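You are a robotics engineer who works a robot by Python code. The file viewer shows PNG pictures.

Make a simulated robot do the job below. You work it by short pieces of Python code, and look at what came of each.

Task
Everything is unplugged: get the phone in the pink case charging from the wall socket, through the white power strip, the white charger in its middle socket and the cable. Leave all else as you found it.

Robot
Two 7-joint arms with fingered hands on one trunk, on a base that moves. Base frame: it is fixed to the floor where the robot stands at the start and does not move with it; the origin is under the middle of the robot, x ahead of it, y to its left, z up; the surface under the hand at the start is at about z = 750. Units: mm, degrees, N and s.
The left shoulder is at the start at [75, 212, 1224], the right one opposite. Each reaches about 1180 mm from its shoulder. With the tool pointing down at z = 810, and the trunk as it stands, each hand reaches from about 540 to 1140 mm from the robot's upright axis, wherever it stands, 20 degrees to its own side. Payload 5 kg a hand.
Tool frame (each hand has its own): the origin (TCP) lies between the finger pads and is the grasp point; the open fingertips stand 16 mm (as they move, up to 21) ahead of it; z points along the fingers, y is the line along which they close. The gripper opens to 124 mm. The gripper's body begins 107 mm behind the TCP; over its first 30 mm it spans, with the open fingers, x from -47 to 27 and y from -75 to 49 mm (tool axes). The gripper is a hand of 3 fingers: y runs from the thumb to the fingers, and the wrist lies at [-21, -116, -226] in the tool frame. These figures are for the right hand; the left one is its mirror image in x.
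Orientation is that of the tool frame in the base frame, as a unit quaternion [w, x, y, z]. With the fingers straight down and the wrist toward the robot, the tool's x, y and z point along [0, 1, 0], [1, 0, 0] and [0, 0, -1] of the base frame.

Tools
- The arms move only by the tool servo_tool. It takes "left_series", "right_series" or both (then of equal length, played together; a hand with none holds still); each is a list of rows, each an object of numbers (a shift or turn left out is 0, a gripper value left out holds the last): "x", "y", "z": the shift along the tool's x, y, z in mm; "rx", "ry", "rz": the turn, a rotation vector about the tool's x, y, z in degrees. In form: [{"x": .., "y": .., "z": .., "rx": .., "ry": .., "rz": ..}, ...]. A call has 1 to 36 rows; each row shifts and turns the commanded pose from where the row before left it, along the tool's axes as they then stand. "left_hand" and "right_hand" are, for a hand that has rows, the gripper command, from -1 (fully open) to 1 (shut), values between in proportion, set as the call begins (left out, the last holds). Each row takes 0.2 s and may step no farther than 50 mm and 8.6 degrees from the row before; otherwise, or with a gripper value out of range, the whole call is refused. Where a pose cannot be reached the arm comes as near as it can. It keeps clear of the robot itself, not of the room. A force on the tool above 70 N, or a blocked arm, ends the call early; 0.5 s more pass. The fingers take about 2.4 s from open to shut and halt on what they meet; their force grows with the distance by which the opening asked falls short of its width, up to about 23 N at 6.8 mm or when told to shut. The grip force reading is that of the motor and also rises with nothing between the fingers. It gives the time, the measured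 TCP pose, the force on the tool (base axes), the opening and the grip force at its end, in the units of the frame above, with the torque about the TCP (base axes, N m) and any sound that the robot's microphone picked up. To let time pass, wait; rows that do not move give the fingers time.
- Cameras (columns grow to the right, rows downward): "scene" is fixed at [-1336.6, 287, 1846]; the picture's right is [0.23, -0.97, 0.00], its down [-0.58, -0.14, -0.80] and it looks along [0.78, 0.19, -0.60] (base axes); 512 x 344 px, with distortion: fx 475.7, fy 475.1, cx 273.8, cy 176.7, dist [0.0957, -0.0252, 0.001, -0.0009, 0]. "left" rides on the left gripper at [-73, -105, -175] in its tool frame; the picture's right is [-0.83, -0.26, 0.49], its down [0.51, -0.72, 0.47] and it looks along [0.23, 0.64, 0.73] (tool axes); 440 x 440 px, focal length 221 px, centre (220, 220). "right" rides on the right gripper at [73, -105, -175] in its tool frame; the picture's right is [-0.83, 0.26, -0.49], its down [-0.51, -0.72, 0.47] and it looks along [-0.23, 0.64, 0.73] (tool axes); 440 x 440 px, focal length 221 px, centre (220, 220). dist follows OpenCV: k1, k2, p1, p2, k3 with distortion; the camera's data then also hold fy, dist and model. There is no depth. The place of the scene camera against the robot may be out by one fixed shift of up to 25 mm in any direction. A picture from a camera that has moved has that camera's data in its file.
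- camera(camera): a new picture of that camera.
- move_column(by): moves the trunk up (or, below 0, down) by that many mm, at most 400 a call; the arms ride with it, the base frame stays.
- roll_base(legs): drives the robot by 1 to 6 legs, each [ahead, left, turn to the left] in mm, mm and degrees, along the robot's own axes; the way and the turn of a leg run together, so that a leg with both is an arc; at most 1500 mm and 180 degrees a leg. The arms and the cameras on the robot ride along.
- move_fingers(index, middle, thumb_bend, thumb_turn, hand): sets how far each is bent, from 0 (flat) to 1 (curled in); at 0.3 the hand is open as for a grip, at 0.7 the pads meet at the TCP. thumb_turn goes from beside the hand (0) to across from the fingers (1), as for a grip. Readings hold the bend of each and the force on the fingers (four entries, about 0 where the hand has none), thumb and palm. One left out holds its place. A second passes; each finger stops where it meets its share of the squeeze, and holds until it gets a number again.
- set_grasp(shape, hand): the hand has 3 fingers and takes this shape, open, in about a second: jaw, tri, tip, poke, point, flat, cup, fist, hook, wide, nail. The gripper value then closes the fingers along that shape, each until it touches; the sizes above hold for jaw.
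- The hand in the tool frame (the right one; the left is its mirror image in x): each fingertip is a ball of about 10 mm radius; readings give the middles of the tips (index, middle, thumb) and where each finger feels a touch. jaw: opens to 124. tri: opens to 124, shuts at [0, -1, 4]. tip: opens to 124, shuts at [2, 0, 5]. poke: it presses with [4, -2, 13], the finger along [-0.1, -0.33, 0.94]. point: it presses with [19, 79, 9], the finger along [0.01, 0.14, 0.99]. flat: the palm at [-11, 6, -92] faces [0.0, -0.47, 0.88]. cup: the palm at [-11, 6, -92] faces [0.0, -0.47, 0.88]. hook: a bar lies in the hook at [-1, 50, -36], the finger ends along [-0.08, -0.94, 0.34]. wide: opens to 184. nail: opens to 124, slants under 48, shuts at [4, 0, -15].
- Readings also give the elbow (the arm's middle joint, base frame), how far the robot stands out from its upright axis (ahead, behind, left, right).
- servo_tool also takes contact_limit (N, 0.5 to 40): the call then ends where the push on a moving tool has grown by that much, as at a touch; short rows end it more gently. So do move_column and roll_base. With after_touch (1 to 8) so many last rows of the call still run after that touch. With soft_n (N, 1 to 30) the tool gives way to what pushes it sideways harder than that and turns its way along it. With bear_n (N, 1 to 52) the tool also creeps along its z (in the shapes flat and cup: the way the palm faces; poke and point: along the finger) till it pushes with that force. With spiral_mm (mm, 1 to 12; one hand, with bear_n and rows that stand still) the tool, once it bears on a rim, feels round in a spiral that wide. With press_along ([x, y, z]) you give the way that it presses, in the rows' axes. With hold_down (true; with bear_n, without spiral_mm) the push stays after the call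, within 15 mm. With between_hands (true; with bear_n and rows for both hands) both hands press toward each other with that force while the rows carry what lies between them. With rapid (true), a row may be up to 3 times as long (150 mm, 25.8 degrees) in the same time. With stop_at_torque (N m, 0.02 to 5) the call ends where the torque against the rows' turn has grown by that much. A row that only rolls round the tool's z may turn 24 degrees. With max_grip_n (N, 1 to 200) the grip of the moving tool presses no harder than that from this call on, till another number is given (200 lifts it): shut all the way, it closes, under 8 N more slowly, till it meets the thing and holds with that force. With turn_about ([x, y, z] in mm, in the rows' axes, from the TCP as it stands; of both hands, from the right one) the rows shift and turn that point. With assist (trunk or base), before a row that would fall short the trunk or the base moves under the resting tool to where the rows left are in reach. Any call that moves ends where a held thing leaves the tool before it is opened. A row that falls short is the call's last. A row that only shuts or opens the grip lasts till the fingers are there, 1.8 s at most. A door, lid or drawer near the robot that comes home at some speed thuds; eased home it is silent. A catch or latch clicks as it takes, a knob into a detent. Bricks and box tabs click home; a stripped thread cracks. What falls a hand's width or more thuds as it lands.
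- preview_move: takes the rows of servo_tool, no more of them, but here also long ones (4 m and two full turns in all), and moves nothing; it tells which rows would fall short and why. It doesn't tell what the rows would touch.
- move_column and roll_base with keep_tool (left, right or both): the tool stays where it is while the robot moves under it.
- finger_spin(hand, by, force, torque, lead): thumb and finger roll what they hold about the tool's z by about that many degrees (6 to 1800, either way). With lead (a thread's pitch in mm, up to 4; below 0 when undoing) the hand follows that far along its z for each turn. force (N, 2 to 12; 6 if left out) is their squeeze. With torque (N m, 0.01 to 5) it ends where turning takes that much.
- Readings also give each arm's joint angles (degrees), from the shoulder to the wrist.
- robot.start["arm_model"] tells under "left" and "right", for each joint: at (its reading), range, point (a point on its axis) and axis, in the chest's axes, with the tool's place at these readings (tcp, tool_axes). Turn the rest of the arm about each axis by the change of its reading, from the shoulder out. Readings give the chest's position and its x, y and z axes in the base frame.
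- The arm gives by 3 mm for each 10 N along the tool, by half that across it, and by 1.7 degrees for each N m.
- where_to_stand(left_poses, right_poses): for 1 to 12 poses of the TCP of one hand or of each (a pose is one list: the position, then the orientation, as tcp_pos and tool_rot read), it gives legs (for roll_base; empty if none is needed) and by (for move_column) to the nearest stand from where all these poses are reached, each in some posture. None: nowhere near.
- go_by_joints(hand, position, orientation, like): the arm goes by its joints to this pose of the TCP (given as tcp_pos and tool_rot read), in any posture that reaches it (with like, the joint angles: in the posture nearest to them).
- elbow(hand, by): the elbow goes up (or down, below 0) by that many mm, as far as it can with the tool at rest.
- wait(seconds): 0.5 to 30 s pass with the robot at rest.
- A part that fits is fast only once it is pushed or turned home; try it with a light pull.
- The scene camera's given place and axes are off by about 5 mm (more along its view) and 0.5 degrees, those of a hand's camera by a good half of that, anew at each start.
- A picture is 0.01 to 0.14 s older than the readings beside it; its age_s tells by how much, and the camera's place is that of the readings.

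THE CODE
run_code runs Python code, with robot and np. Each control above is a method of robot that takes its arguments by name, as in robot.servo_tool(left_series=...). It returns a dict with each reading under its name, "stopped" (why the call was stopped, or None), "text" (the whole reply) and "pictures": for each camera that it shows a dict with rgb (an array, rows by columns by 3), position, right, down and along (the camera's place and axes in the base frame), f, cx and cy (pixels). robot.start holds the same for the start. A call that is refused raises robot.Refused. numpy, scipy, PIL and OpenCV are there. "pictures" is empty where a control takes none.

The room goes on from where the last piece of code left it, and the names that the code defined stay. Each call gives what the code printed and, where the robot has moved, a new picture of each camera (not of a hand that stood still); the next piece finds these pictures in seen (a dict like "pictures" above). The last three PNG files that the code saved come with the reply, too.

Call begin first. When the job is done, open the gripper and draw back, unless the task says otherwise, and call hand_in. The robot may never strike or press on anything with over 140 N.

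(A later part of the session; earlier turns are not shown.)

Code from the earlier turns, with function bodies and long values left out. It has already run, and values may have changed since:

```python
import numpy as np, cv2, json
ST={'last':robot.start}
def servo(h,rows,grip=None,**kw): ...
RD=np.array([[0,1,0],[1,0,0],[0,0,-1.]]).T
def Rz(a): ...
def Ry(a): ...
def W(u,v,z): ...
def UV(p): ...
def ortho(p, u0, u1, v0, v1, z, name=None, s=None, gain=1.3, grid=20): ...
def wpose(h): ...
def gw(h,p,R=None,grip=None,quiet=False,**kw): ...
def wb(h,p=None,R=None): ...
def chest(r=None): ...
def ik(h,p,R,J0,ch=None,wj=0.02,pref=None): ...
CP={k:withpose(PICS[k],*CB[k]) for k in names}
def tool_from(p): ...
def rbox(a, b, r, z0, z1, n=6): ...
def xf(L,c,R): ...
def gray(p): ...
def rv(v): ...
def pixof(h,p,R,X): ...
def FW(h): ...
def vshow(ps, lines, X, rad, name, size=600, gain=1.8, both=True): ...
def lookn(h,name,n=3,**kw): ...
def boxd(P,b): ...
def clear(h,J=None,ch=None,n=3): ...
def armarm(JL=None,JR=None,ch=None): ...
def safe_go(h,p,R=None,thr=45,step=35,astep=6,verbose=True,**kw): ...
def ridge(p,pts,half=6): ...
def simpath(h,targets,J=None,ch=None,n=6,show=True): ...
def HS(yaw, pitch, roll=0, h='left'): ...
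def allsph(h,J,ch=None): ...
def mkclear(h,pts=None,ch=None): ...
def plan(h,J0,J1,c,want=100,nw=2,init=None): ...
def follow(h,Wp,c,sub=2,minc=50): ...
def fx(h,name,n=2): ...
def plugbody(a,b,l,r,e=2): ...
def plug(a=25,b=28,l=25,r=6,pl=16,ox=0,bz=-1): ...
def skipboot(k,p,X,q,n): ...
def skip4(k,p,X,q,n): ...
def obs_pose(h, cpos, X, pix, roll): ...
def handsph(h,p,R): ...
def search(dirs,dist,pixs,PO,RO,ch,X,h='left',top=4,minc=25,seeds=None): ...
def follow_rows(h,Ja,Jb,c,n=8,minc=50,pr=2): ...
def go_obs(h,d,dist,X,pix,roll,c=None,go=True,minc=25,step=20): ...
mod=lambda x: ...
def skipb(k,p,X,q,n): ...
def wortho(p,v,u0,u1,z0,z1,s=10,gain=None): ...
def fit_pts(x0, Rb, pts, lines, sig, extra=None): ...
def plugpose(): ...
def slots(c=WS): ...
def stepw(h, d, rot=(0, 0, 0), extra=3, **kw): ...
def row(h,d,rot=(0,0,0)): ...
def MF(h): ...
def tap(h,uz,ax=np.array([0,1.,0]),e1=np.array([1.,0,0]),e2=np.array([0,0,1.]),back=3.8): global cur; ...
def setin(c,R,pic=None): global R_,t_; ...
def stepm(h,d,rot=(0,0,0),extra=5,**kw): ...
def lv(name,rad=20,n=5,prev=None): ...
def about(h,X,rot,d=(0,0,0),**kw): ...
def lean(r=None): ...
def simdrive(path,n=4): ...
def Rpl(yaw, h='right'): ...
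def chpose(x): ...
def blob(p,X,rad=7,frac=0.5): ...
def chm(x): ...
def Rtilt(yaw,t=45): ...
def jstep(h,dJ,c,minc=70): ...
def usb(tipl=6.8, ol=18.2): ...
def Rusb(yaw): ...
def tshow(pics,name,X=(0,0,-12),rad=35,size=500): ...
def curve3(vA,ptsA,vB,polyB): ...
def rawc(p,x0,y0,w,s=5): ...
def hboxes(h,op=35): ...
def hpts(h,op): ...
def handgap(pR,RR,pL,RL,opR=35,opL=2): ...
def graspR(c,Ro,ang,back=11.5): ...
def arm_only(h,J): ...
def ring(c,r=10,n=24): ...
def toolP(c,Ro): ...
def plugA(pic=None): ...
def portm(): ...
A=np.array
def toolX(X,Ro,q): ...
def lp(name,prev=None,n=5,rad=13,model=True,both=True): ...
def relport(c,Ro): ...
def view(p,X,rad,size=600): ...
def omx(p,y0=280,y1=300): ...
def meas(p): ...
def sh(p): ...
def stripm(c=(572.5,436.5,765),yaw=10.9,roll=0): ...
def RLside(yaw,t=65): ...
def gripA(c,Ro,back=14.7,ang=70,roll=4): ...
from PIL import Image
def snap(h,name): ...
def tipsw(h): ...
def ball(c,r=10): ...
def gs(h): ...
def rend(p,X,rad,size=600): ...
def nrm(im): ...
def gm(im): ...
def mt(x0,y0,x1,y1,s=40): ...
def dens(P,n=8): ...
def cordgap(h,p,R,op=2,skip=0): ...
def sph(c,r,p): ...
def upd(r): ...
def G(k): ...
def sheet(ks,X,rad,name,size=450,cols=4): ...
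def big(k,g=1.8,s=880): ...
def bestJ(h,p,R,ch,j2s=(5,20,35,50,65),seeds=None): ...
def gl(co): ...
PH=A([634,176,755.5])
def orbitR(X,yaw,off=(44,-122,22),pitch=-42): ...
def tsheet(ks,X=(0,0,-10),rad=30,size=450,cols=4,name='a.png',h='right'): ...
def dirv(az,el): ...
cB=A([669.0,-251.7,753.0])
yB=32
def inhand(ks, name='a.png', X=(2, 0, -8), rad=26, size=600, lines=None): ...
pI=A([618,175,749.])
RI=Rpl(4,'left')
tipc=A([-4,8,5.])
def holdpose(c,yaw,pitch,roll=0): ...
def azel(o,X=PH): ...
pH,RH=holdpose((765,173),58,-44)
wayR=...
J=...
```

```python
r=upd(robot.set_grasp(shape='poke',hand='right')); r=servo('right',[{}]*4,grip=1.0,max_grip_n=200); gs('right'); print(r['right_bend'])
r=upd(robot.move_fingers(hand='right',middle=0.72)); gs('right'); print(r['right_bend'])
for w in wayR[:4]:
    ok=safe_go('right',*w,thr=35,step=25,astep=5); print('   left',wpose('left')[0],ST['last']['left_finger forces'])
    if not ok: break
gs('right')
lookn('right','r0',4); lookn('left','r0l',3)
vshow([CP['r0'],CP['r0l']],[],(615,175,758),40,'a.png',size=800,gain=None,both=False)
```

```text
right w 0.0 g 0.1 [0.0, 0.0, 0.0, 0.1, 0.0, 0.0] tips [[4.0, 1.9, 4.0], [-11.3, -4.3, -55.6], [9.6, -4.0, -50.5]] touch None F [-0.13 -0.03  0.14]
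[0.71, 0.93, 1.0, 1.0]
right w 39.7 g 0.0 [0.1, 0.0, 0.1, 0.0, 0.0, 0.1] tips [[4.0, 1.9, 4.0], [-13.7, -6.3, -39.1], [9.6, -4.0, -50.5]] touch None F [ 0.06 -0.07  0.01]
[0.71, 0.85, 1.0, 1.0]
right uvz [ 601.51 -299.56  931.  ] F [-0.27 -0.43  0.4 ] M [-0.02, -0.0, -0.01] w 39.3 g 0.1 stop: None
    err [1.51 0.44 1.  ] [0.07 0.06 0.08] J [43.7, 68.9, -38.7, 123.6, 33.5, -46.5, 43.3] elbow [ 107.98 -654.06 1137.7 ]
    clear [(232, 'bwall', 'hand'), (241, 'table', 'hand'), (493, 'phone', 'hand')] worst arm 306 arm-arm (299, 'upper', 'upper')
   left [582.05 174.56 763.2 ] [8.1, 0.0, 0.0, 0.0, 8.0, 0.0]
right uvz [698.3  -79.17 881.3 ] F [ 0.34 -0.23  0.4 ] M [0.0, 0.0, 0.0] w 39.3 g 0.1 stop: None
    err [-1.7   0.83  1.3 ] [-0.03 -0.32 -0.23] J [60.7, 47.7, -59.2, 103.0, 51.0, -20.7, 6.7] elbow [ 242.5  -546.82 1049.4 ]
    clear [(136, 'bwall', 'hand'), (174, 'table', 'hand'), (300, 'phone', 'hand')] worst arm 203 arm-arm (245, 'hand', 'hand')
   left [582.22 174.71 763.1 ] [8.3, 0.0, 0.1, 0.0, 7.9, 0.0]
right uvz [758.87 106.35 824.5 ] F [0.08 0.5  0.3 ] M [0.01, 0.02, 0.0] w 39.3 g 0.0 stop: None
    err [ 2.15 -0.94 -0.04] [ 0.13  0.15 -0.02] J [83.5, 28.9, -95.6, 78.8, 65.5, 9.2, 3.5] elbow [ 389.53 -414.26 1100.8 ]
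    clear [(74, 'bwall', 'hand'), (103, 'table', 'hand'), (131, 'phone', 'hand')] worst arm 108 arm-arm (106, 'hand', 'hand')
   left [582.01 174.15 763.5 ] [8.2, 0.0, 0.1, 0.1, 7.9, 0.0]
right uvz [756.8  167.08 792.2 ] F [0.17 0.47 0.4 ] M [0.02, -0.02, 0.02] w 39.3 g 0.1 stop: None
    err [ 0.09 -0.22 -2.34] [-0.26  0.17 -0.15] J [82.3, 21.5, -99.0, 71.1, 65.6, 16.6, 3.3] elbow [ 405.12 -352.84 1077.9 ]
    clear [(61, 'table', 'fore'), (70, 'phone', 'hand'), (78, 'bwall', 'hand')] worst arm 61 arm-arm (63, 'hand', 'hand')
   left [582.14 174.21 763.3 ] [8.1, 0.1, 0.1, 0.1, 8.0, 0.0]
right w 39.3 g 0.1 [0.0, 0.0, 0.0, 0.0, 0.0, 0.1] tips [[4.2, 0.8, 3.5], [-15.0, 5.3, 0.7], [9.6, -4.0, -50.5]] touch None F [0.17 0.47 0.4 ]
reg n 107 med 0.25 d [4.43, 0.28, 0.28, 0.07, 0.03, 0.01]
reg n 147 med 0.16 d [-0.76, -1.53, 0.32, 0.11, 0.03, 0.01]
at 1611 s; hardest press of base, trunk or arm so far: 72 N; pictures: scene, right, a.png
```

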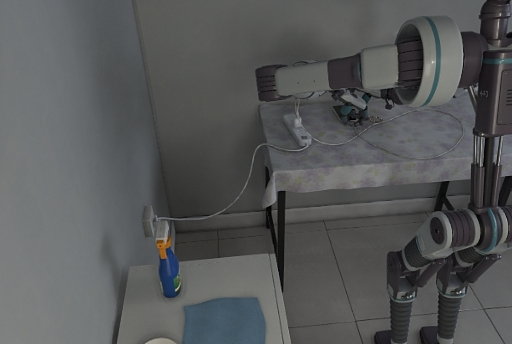

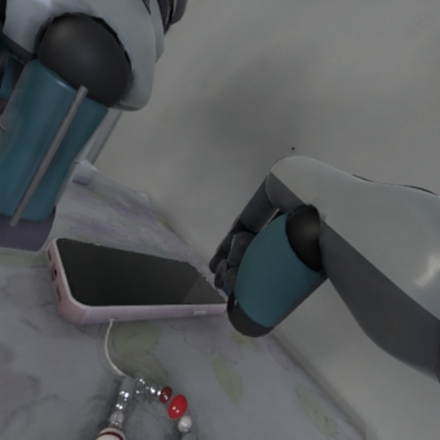

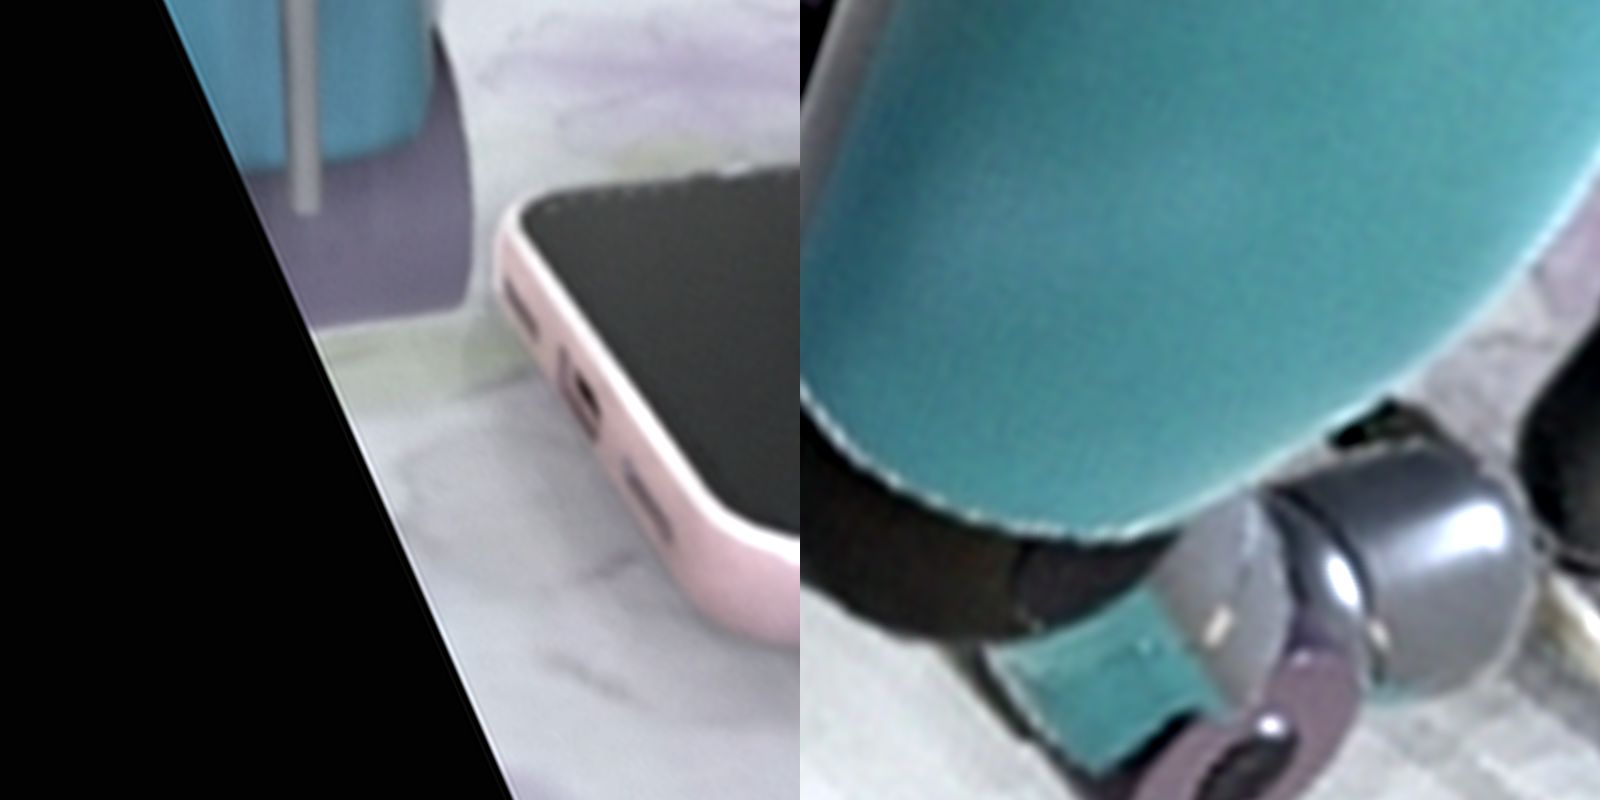

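```python
tipi=A([4.2,1.3,3.7]); tipm=A([-15,5.3,0.7])
def holdpose(c,yaw,pitch,roll=0):
    R=Rz(yaw)@Ry(pitch)@RD; R=rv(Rz(yaw)@A([roll,0,0.]))@R; return A([c[0],c[1],771.5])-R@tipi,R
def boxpts(h,p,R,idx,op=2):
    return [p+A([[x,y,z] for x in np.linspace(b[0][0],b[1][0],4) for y in np.linspace(b[0][1],b[1][1],4) for z in np.linspace(b[0][2],b[1][2],4)])@R.T for i,b in enumerate(hboxes(h,op)) if i in idx]
J0=A(ST['last']['right_joint angles'])
for c,yaw,pit,ro in [((760,175),60,-46,-8),((760,175),62,-44,-15),((760,175),64,-42,-22),((765,175),64,-44,-15),((755,175),66,-44,-15),((755,185),66,-46,-12),((750,180),68,-46,-10)]:
    p,R=holdpose(c,yaw,pit,ro); px,o=pixof('right',p,R,PH); J,e,a=ik('right',p,R,J0)
    P=boxpts('right',p,R,range(7)); gaps=[min(int(boxd((q-pI)@RI,b).min()) for b in hboxes('left',2)) for q in P]
    print(c,yaw,pit,ro,p.round(),px,o.round(),azel(o),'gaps',gaps,'minz',[int(q[:,2].min()) for q in P],'mid z',round((p+R@tipm)[2],1),J.round(),clear('right',J,n=2))
```

```text
(760, 175) 60 -46 -8 [762. 170. 774.] [ 80. 216. 154.] [591.  37. 809.] (-107, 20) gaps [95, 75, 29, 34, 11, 50, 63] minz [745, 758, 772, 755, 789, 773, 772] mid z 779.1 [  82.   19. -101.   67.   61.   22.    1.] [(32, 'table', 'cam'), (49, 'phone', 'hand')]
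(760, 175) 62 -44 -15 [762. 170. 774.] [ 90. 197. 155.] [592.  36. 806.] (-107, 19) gaps [96, 75, 23, 32, 1, 51, 59] minz [745, 758, 772, 755, 790, 769, 777] mid z 781.2 [  82.   20. -100.   68.   59.   19.   -5.] [(29, 'table', 'cam'), (49, 'phone', 'hand')]
(760, 175) 64 -42 -22 [761. 171. 775.] [103. 180. 155.] [592.  35. 802.] (-106, 17) gaps [97, 76, 17, 29, 0, 53, 54] minz [745, 758, 771, 755, 790, 764, 781] mid z 783.2 [ 81.  20. -98.  70.  57.  16. -12.] [(25, 'table', 'cam'), (48, 'phone', 'hand')]
(765, 175) 64 -44 -15 [767. 170. 774.] [ 83. 189. 158.] [602.  30. 806.] (-102, 19) gaps [102, 82, 29, 36, 4, 57, 63] minz [745, 758, 772, 755, 790, 769, 777] mid z 781.2 [  85.   18. -105.   66.   57.   23.    0.] [(29, 'table', 'cam'), (50, 'phone', 'hand')]
(755, 175) 66 -44 -15 [757. 170. 774.] [ 98. 197. 164.] [597.  24. 806.] (-104, 18) gaps [93, 73, 21, 35, 1, 63, 66] minz [745, 758, 772, 755, 790, 769, 777] mid z 781.2 [  86.   19. -107.   66.   56.   24.    2.] [(29, 'table', 'cam'), (51, 'phone', 'hand')]
(755, 185) 66 -46 -12 [757. 180. 774.] [ 94. 207. 156.] [599.  31. 803.] (-103, 18) gaps [93, 74, 24, 33, 2, 55, 62] minz [745, 758, 771, 753, 787, 767, 771] mid z 780.3 [  86.   17. -108.   64.   55.   27.    6.] [(26, 'table', 'cam'), (45, 'phone', 'hand')]
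(750, 180) 68 -46 -10 [752. 175. 774.] [ 98. 211. 167.] [601.  21. 806.] (-102, 18) gaps [89, 71, 23, 37, 8, 66, 71] minz [745, 758, 772, 754, 788, 770, 772] mid z 779.7 [  87.   17. -112.   63.   54.   30.   12.] [(29, 'table', 'cam'), (49, 'phone', 'hand')]
at 1611 s; hardest press of base, trunk or arm so far: 72 N; pictures: none, as the robot has not moved
```

```python
pH,RH=holdpose((752,178),65,-46,-9); print(pH,pixof('right',pH,RH,PH),azel(pixof('right',pH,RH,PH)[1]))
ok=safe_go('right',pH+[0,0,12],RH,thr=20,step=8,astep=2,contact_limit=4); gs('right')
r=gw('left',[606,174.5,752],Rpl(4,'left'),step=6,astep=2,contact_limit=3); gs('left'); print(FW('right'),armarm())
lookn('right','r1',4); lookn('left','r1l',3)
vshow([CP['r1'],CP['r1l']],[],(622,175,758),30,'a.png',size=800,gain=None,both=False)
```

```text
[754.02 173.12 773.77] (array([ 94., 215., 163.]), array([595.41,  26.48, 807.2 ])) (-104, 19)
right uvz [753.37 173.05 786.1 ] F [-0.49 -0.46  0.  ] M [0.02, 0.02, 0.0] w 39.3 g 0.0 stop: None
    err [-0.65 -0.07  0.33] [ 0.21 -0.14 -0.23] J [85.9, 19.2, -107.0, 66.9, 56.6, 26.0, 7.4] elbow [ 420.72 -336.99 1099.1 ]
    clear [(42, 'table', 'cam'), (60, 'phone', 'hand'), (80, 'bwall', 'hand')] worst arm 47 arm-arm (59, 'hand', 'hand')
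right w 39.3 g 0.0 [0.0, 0.0, 0.0, 0.0, 0.0, 0.1] tips [[4.2, 0.8, 3.5], [-15.0, 5.3, 0.7], [9.6, -4.0, -50.5]] touch None F [-0.49 -0.46  0.  ]
left uvz [604.22 174.21 751.1 ] F [0.39 0.18 0.2 ] M [-0.02, 0.04, 0.0] w 0.9 g 5.0 stop: None
    err [-1.78 -0.29 -0.9 ] [ 0.1  -0.13  0.2 ] J [78.1, 49.3, -83.0, 90.1, 101.4, -48.7, -60.2] elbow [ 288.85  549.48 1123.6 ]
left w 0.9 g 5.0 [7.3, 0.1, 0.0, 0.0, 6.7, 0.0] tips [[-6.0, 9.8, -12.8], [13.4, -2.4, -69.3], [-3.3, -13.4, -15.9]] touch [[-3.3, 4.7, -6.6], None, [-1.7, -6.2, -7.2]] F [0.39 0.18 0.2 ]
[ 1.22 -0.45  0.5 ] (43, 'hand', 'hand')
reg n 24 med 0.12 d [3.9, -0.19, 0.34, 0.04, 0.01, -0.01]
reg n 134 med 0.24 d [1.25, 0.03, 2.69, 0.27, -0.09, -0.25]
at 1618 s; hardest press of base, trunk or arm so far: 72 N; pictures: scene, right, left, a.png
```

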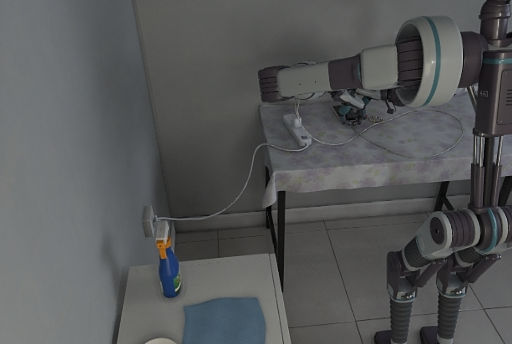

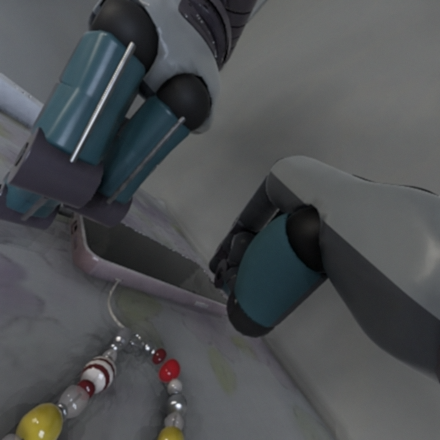

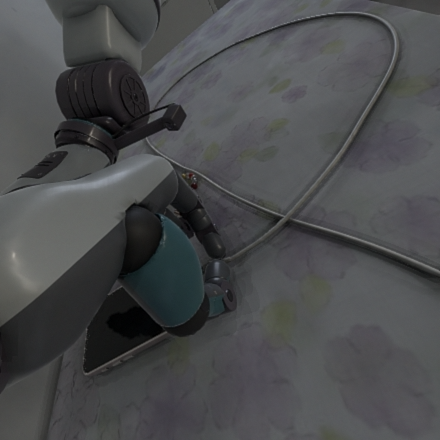

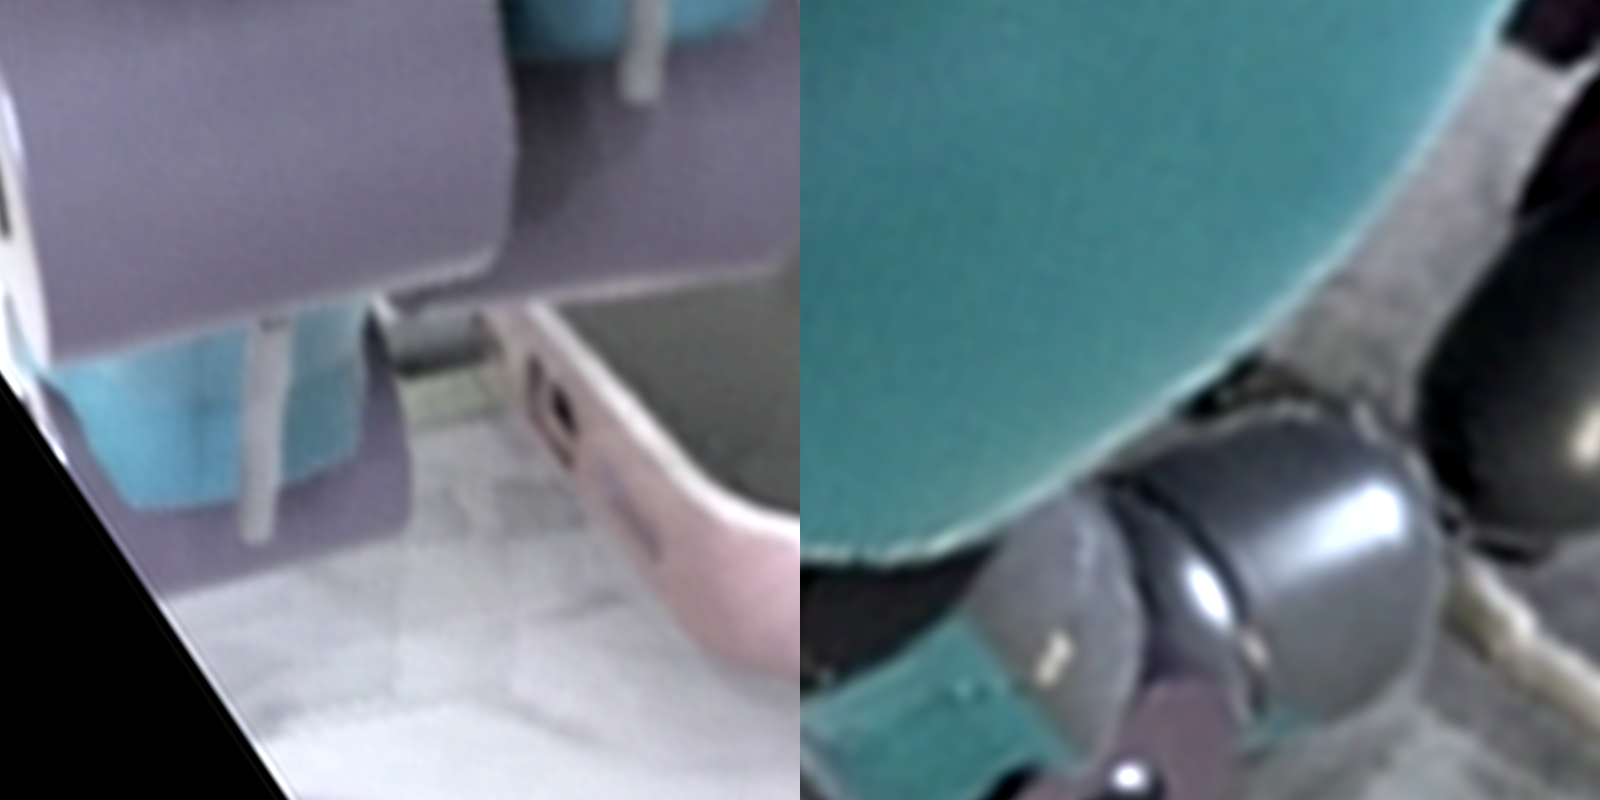

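```python
r=gw('right',pH+[0,0,-4],RH,step=2,contact_limit=2); gs('right'); print(tipsw('right'))
p,R=wpose('right'); dn=[float(x) for x in R.T@A([0,0,-1.])]
r=servo('right',[{}]*10,bear_n=10,press_along=dn,hold_down=True); gs('right'); wb('right'); print(r['text'][:300],lean(),clear('right'))
lookn('right','r2',4); 
vshow([CP['r1'],CP['r2']],[],(628,175,757),20,'a.png',size=800,gain=None,both=False)
```

```text
right uvz [753.81 171.93 772.4 ] F [ 0.73 -0.06  0.8 ] M [-0.0, 0.02, 0.0] w 39.4 g 0.4 stop: stopped in row 9 (right hand): the force on the tool changed by as much as was asked; the commanded pose now lies on the row's line, as far along as the tool got
    err [-0.22 -1.2   2.63] [ 0.16 -0.01  0.43] J [85.5, 18.1, -108.2, 64.4, 55.2, 27.9, 9.2] elbow [ 421.1  -327.95 1093.2 ]
right w 39.4 g 0.4 [1.2, 0.0, 0.0, 0.1, 0.0, 0.1] tips [[3.5, 2.1, 4.5], [-15.0, 5.3, 0.7], [9.6, -4.0, -50.5]] touch [[6.6, -4.2, 9.1], None, None] F [ 0.73 -0.06  0.8 ]
[array([752.84, 177.54, 770.27]), array([768.55, 169.77, 778.03]), array([724.34, 142.31, 802.62])]
right w 40.1 g 4.5 [9.7, 0.0, 0.0, 0.0, 0.0, 0.1] tips [[3.6, 3.2, 4.8], [-15.0, 5.3, 0.7], [9.6, -4.0, -50.5]] touch [[5.3, -1.9, 9.4], None, None] F [-1.39 -1.    8.38]
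right uvz [753.47 172.16 770.2 ] F [-1.27 -1.13  9.9 ] M [0.07, 0.03, 0.02] w 40.1 g 4.5 stop: None J [85.2, 17.9, -108.3, 63.7, 54.9, 28.5, 9.6] elbow [ 417.05 -327.94 1095.  ]
clock: 1623.1
left_tcp_pos: [505.1, 372.6, 752.0]
left_tool_rot: [-0.001, 0.977, 0.213, 0.001]
left_ft_force: [0.3, 0.6, -0.4]
left_mean force: [-0.19, -0.04, 0.18]
left_moment: [0.03, 0.02, -0.01]
left_width: 1.2
left_gripper_force: 5.3
left_shape: nail
left_bend: [0.74, 1.0, 0.51, 1.0]
left_finger ['hardest press of base, trunk or arm so far: 72 N'] [(25, 'table', 'cam'), (47, 'phone', 'hand'), (80, 'bwall', 'hand')]
reg n 12 med 0.1 d [0.32, -1.14, 1.03, -0.02, -0.02, 0.01]
at 1623 s; hardest press of base, trunk or arm so far: 72 N; pictures: scene, right, a.png
```

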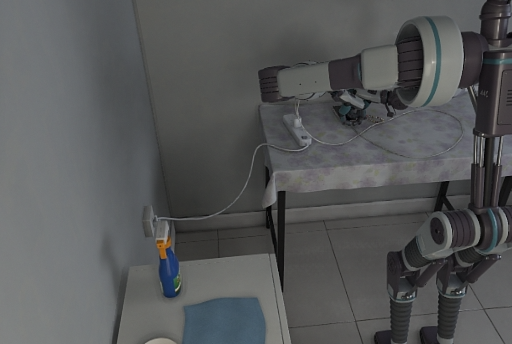

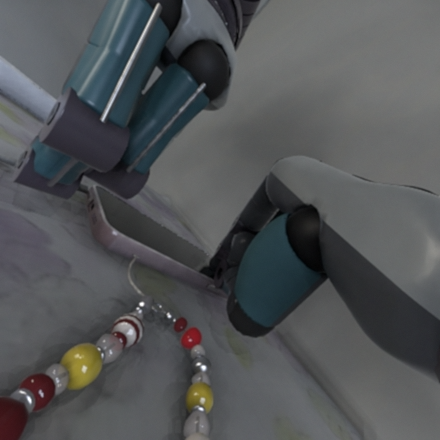

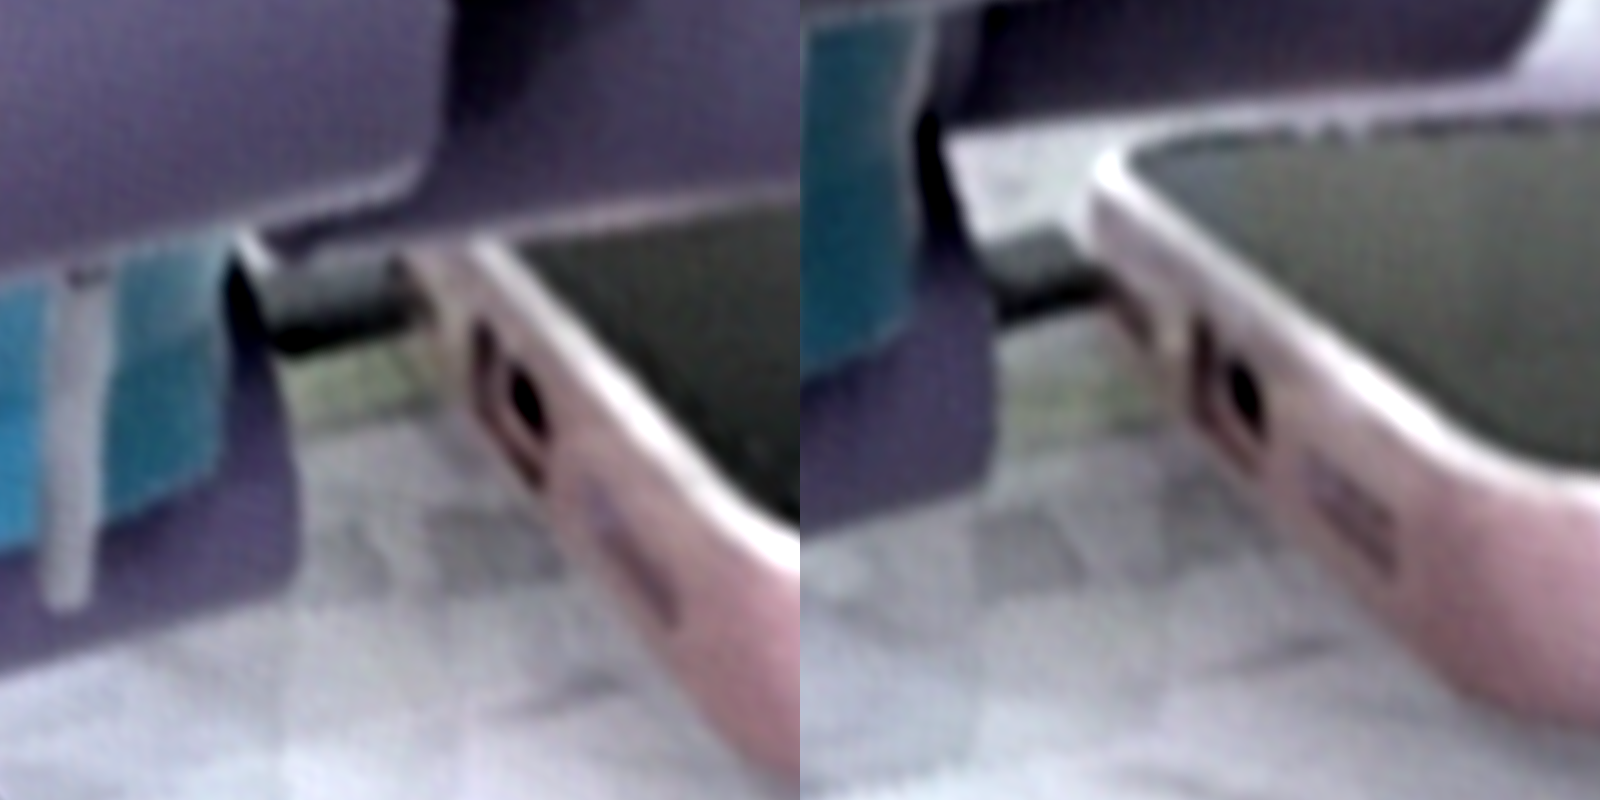

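```python
fx('right','r3',12)
ims=[]
for k,X in (('r0',(634,176,755.5)),('r1',(634,176,755.5)),('r3',(634,176,755.5)),('t4',(634,176,755.5)),('h3',(634,176,755.5)),('b4',(634,176,755.5))):
    im,el=rend(G(k),X,10,600); im=nrm(im); o=UV(G(k)['position']); cv2.putText(im,k+str(azel(o)),(5,18),0,0.6,(255,255,0),2); ims.append(im); print(k,o,azel(o))
Image.fromarray(np.vstack([np.hstack(ims[:3]),np.hstack(ims[3:])])).save('a.png')
```

```text
r0 [591.69  40.24 847.02] (-107, 33)
r1 [599.08  26.5  819.85] (-103, 23)
r3 [596.29  23.83 803.07] (-104, 17)
t4 [504.23 149.36 890.42] (-168, 46)
h3 [415.42 189.04 907.83] (177, 35)
b4 [388.29 132.19 965.2 ] (-170, 40)
at 1623 s; hardest press of base, trunk or arm so far: 72 N; pictures: a.png
```

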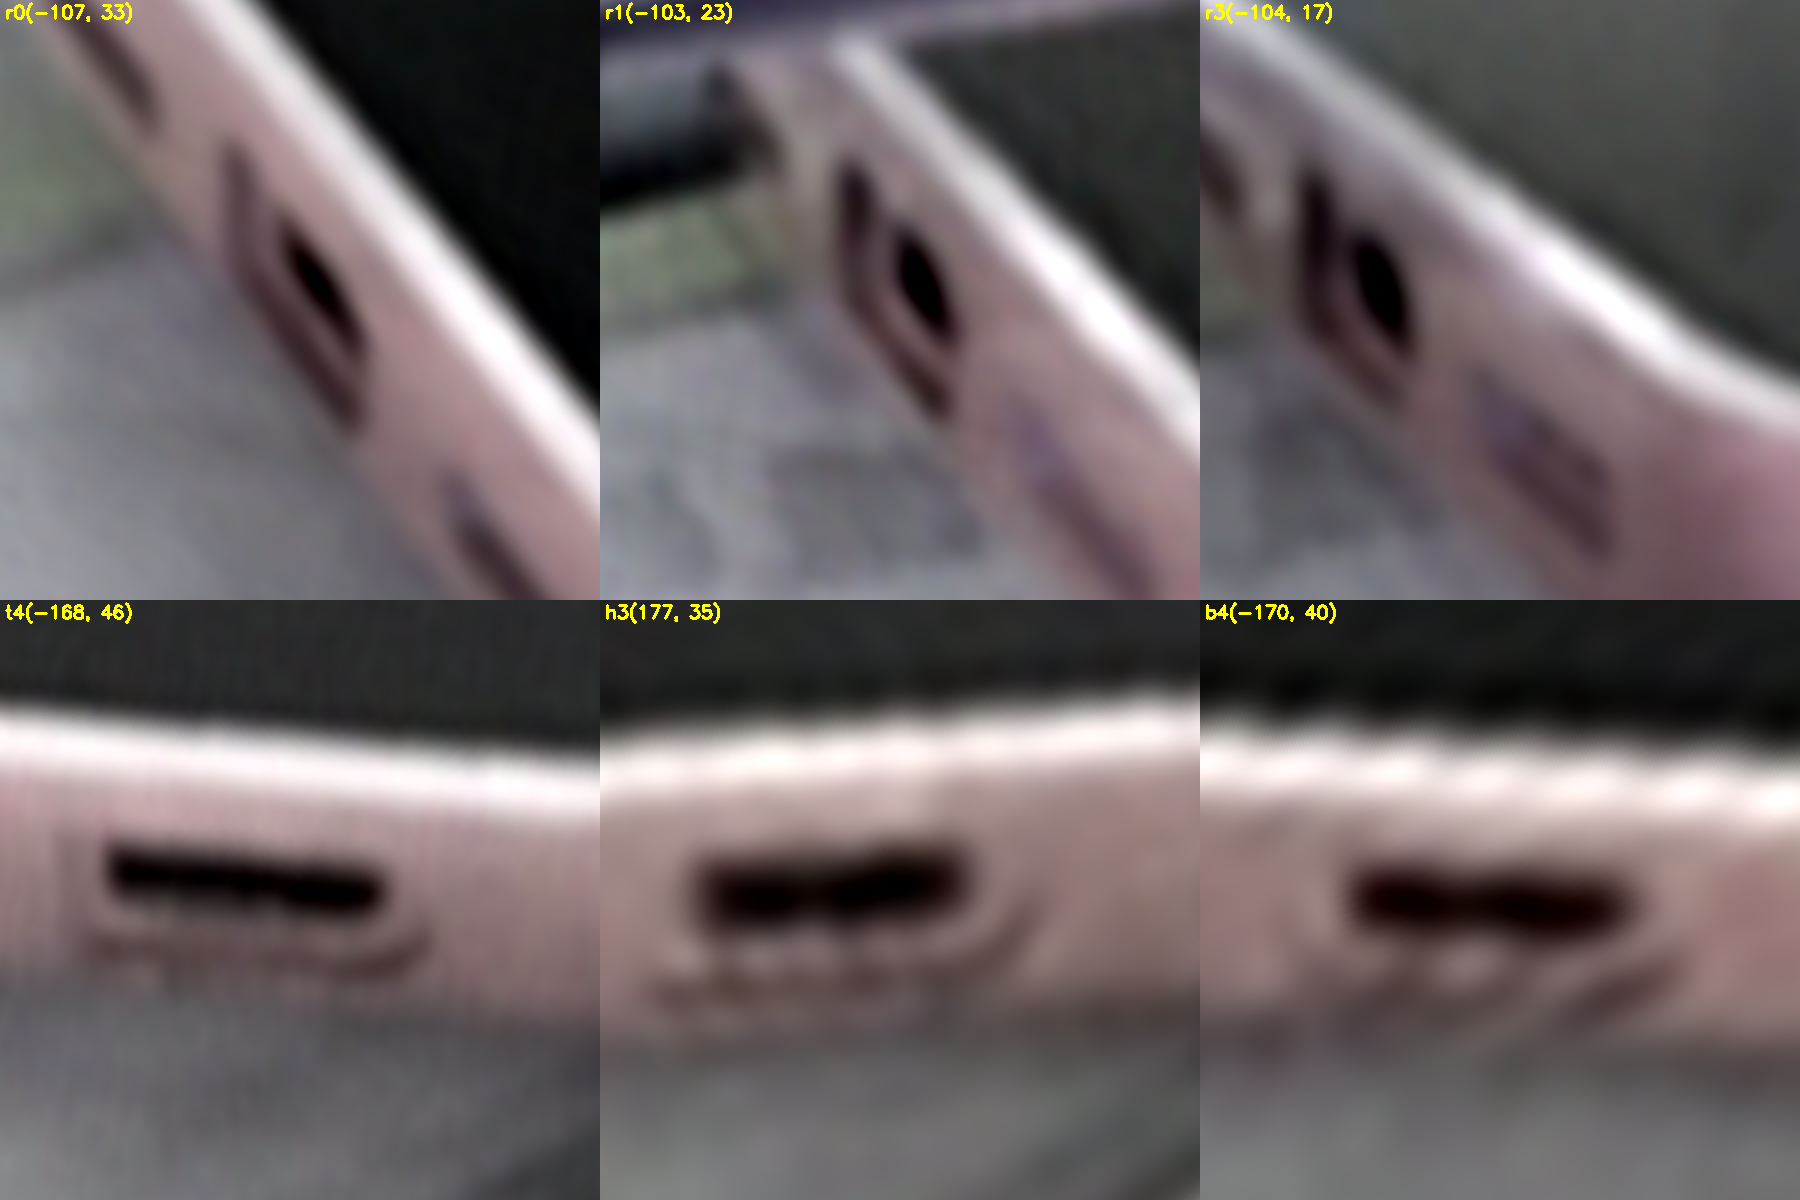

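```python
def rview(ks,X=(626,176,756),rad=16,size=600,name='a.png',left=None):
    ims=[]
    for k in ks:
        im,_=rend(G(k),A(X,float),rad,size); im=nrm(im); cv2.putText(im,k,(5,18),0,0.6,(255,255,0),2); ims.append(im)
    if left:
        p=G(left); t,Q=tool_from(p); im,_=rend(p,t+Q@A([-2,0,-8.]),26,size); im=nrm(im); cv2.putText(im,left,(5,18),0,0.6,(255,255,0),2); ims.append(im)
    Image.fromarray(np.hstack(ims)).save(name)
stepm('left',[0,2,-2.5])
r=servo('left',[{}]*8,bear_n=2); gs('left'); print(wpose('left')[0],FW('right'))
fx('right','r4',5)
r=servo('left',[{}]*5,grip=0.84); gs('left'); print(wpose('left')[0],FW('right'))
fx('right','r5',5); lookn('left','r5l',4)
rview(['r4','r5'],X=(620,176,755),rad=20,left='r5l')
```

```text
[603.27 176.81 749.8 ] F [-0.1   0.09  0.01] M [0.02, 0.06, 0.0] 1.2  
left w 1.6 g 4.6 [9.0, 0.1, 0.0, 0.0, 8.1, 0.0] tips [[-6.3, 9.7, -13.9], [13.4, -2.4, -69.3], [-3.3, -13.4, -15.9]] touch [[-2.4, 3.6, -6.6], None, [-0.9, -6.3, -6.9]] F [-0.36 -0.03  1.27]
[604.75 175.93 746.4 ] [-0.58 -1.28  9.9 ]
left w 10.2 g 0.1 [0.0, 0.0, 0.0, 0.1, 0.0, 0.1] tips [[-5.2, 16.7, -13.3], [12.5, -4.4, -56.8], [-2.8, -16.2, -15.1]] touch None F [-0.13  0.14  0.28]
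[605.09 175.7  746.  ] [-0.11 -1.45  8.7 ]
reg n 135 med 0.27 d [0.25, 0.51, 2.74, 0.37, 0.0, -0.22]
at 1631 s; hardest press of base, trunk or arm so far: 72 N; pictures: scene, left, a.png
```

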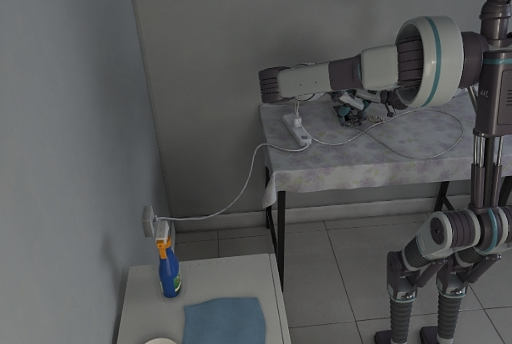

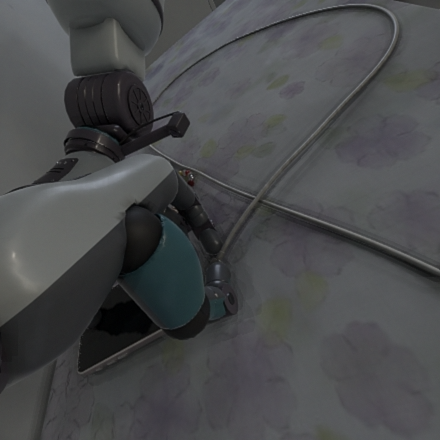

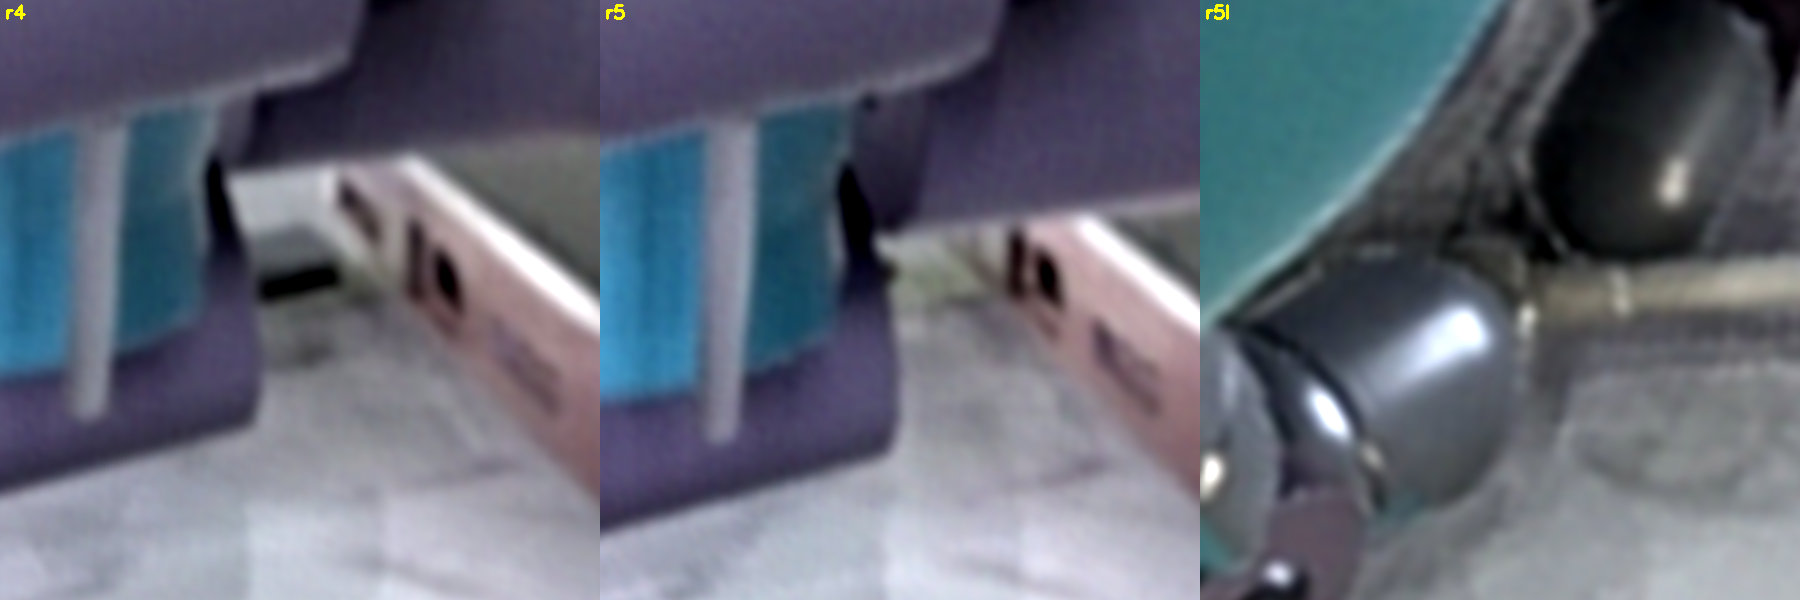

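```python
r=servo('left',[{}]*4,grip=0.62)
r=servo('left',[dict(z=-8)]*3); 
gw('left',[625,200,790],Rpl(25,'left'),step=10,astep=4); print(armarm(),FW('right'))
lookn('left','b6',5); fx('right','r6',5)
print(pixof('left',*wpose('left'),(610,180,753)))
Image.fromarray(np.hstack([ortho(CP['b6'],570,650,140,215,753,s=11,gain=1.8,grid=10),nrm(rend(G('r6'),A([615,178,755.]),28,880)[0])])).save('a.png')
```

```text
left uvz [625.49 200.12 790.  ] F [0.7  0.17 0.5 ] M [0.05, -0.01, -0.02] w 22.7 g 0.0 stop: None
    err [ 0.49  0.12 -0.  ] [-0.01  0.23 -0.22] J [80.4, 54.3, -83.7, 95.8, 90.8, -40.6, -33.6] elbow [ 266.61  580.05 1149.2 ]
(70, 'hand', 'hand') [-1.53 -1.24 10.2 ]
reg n 199 med 0.26 d [1.38, 0.03, 2.49, 0.32, 0.15, -0.16]
(array([250., 257., 246.]), array([517.52, 264.27, 964.92]))
at 1638 s; hardest press of base, trunk or arm so far: 72 N; pictures: scene, left, a.png
```

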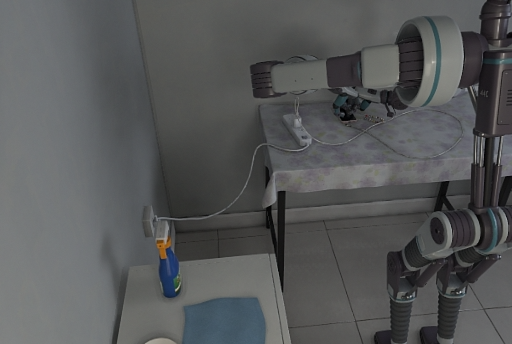

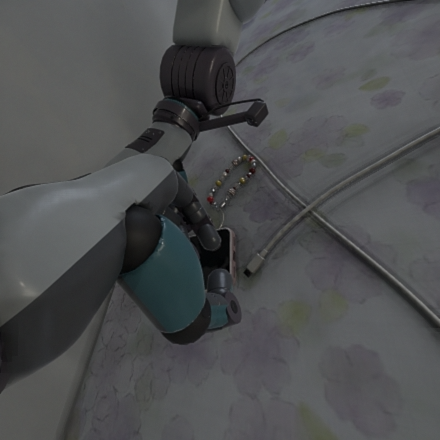

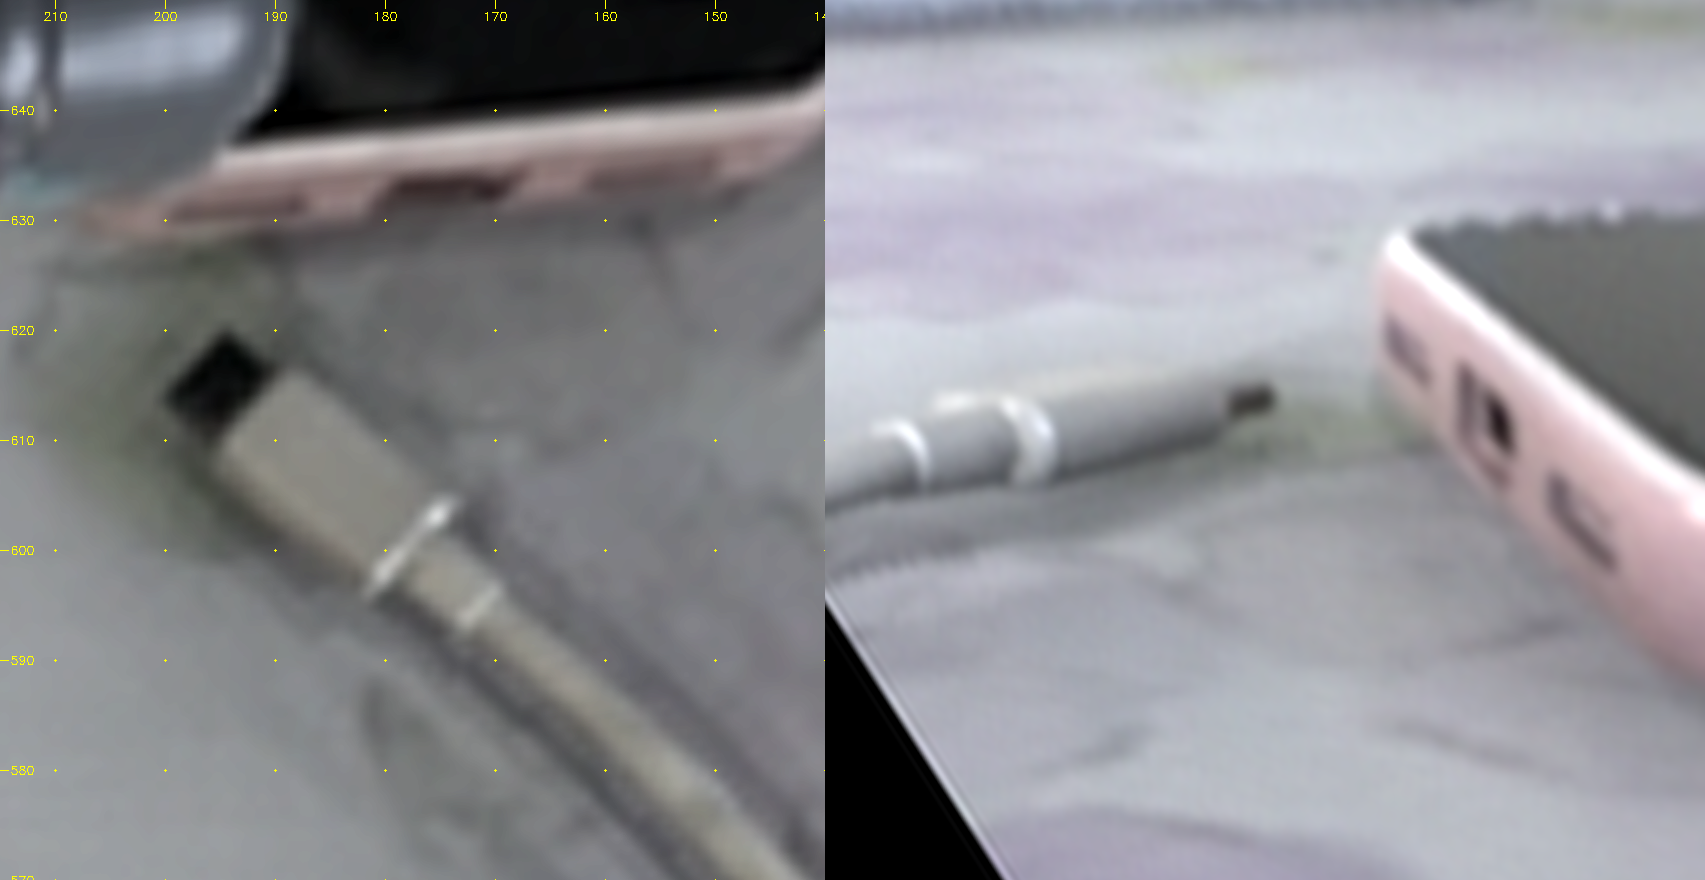

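```python
for k in ('b1','b2','b3'): t,Q=tool_from(CP[k]); print(k,t,(Q.T@(cB-t)).round(1))
def shift(p,d):
    q=dict(p); q['position']=A(p['position'])+W(*d); return q
print(UV(G('r6')['position']),UV(G('r2')['position']),UV(G('r1')['position']))
OFFR=A([4.0,0,0.3])
cB2=A([612.4,192.0,753.0]); yB2=50
def portP(c,yaw=4.0):
    R=Rusb(yaw); return xf([rbox(8.9,2.9,1.4,0,0)[0],rbox(12.5,6.5,2.5,-0.6,-0.6)[0]],c,R)
PH=A([633.8,177.0,755.8])
vshow([CP['b6'],shift(G('r6'),OFFR),CP['b2']],xf(usb(6.8),cB2,Rusb(yB2))+portP(PH),(616,182,754),26,'a.png',size=600,gain=None,both=False)
vshow([CP['b1'],CP['b2']],xf(usb(6.8),cB,Rusb(yB)),cB-[8,5,0],28,'b.png',size=600,gain=None,both=False)
```

```text
b1 [ 661.52 -256.43  746.39] [ 8.8 -0.1 -6.6]
b2 [ 662.42 -257.59  748.99] [ 8.7 -1.5 -4. ]
b3 [ 661.46 -258.    763.5 ] [ 9.7 -1.4 10.5]
[596.33  23.91 803.11] [596.62  22.68 804.08] [599.08  26.5  819.85]
code48:12: RuntimeWarning: invalid value encountered in divide
  lo,hi=np.percentile(im,[0.5,99.5]); im=(im-lo)/(hi-lo)*255
code48:14: RuntimeWarning: invalid value encountered in cast
  im=np.clip(im,0,255).astype(np.uint8); ims2.append(im.copy())
at 1638 s; hardest press of base, trunk or arm so far: 72 N; pictures: a.png, b.png
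```

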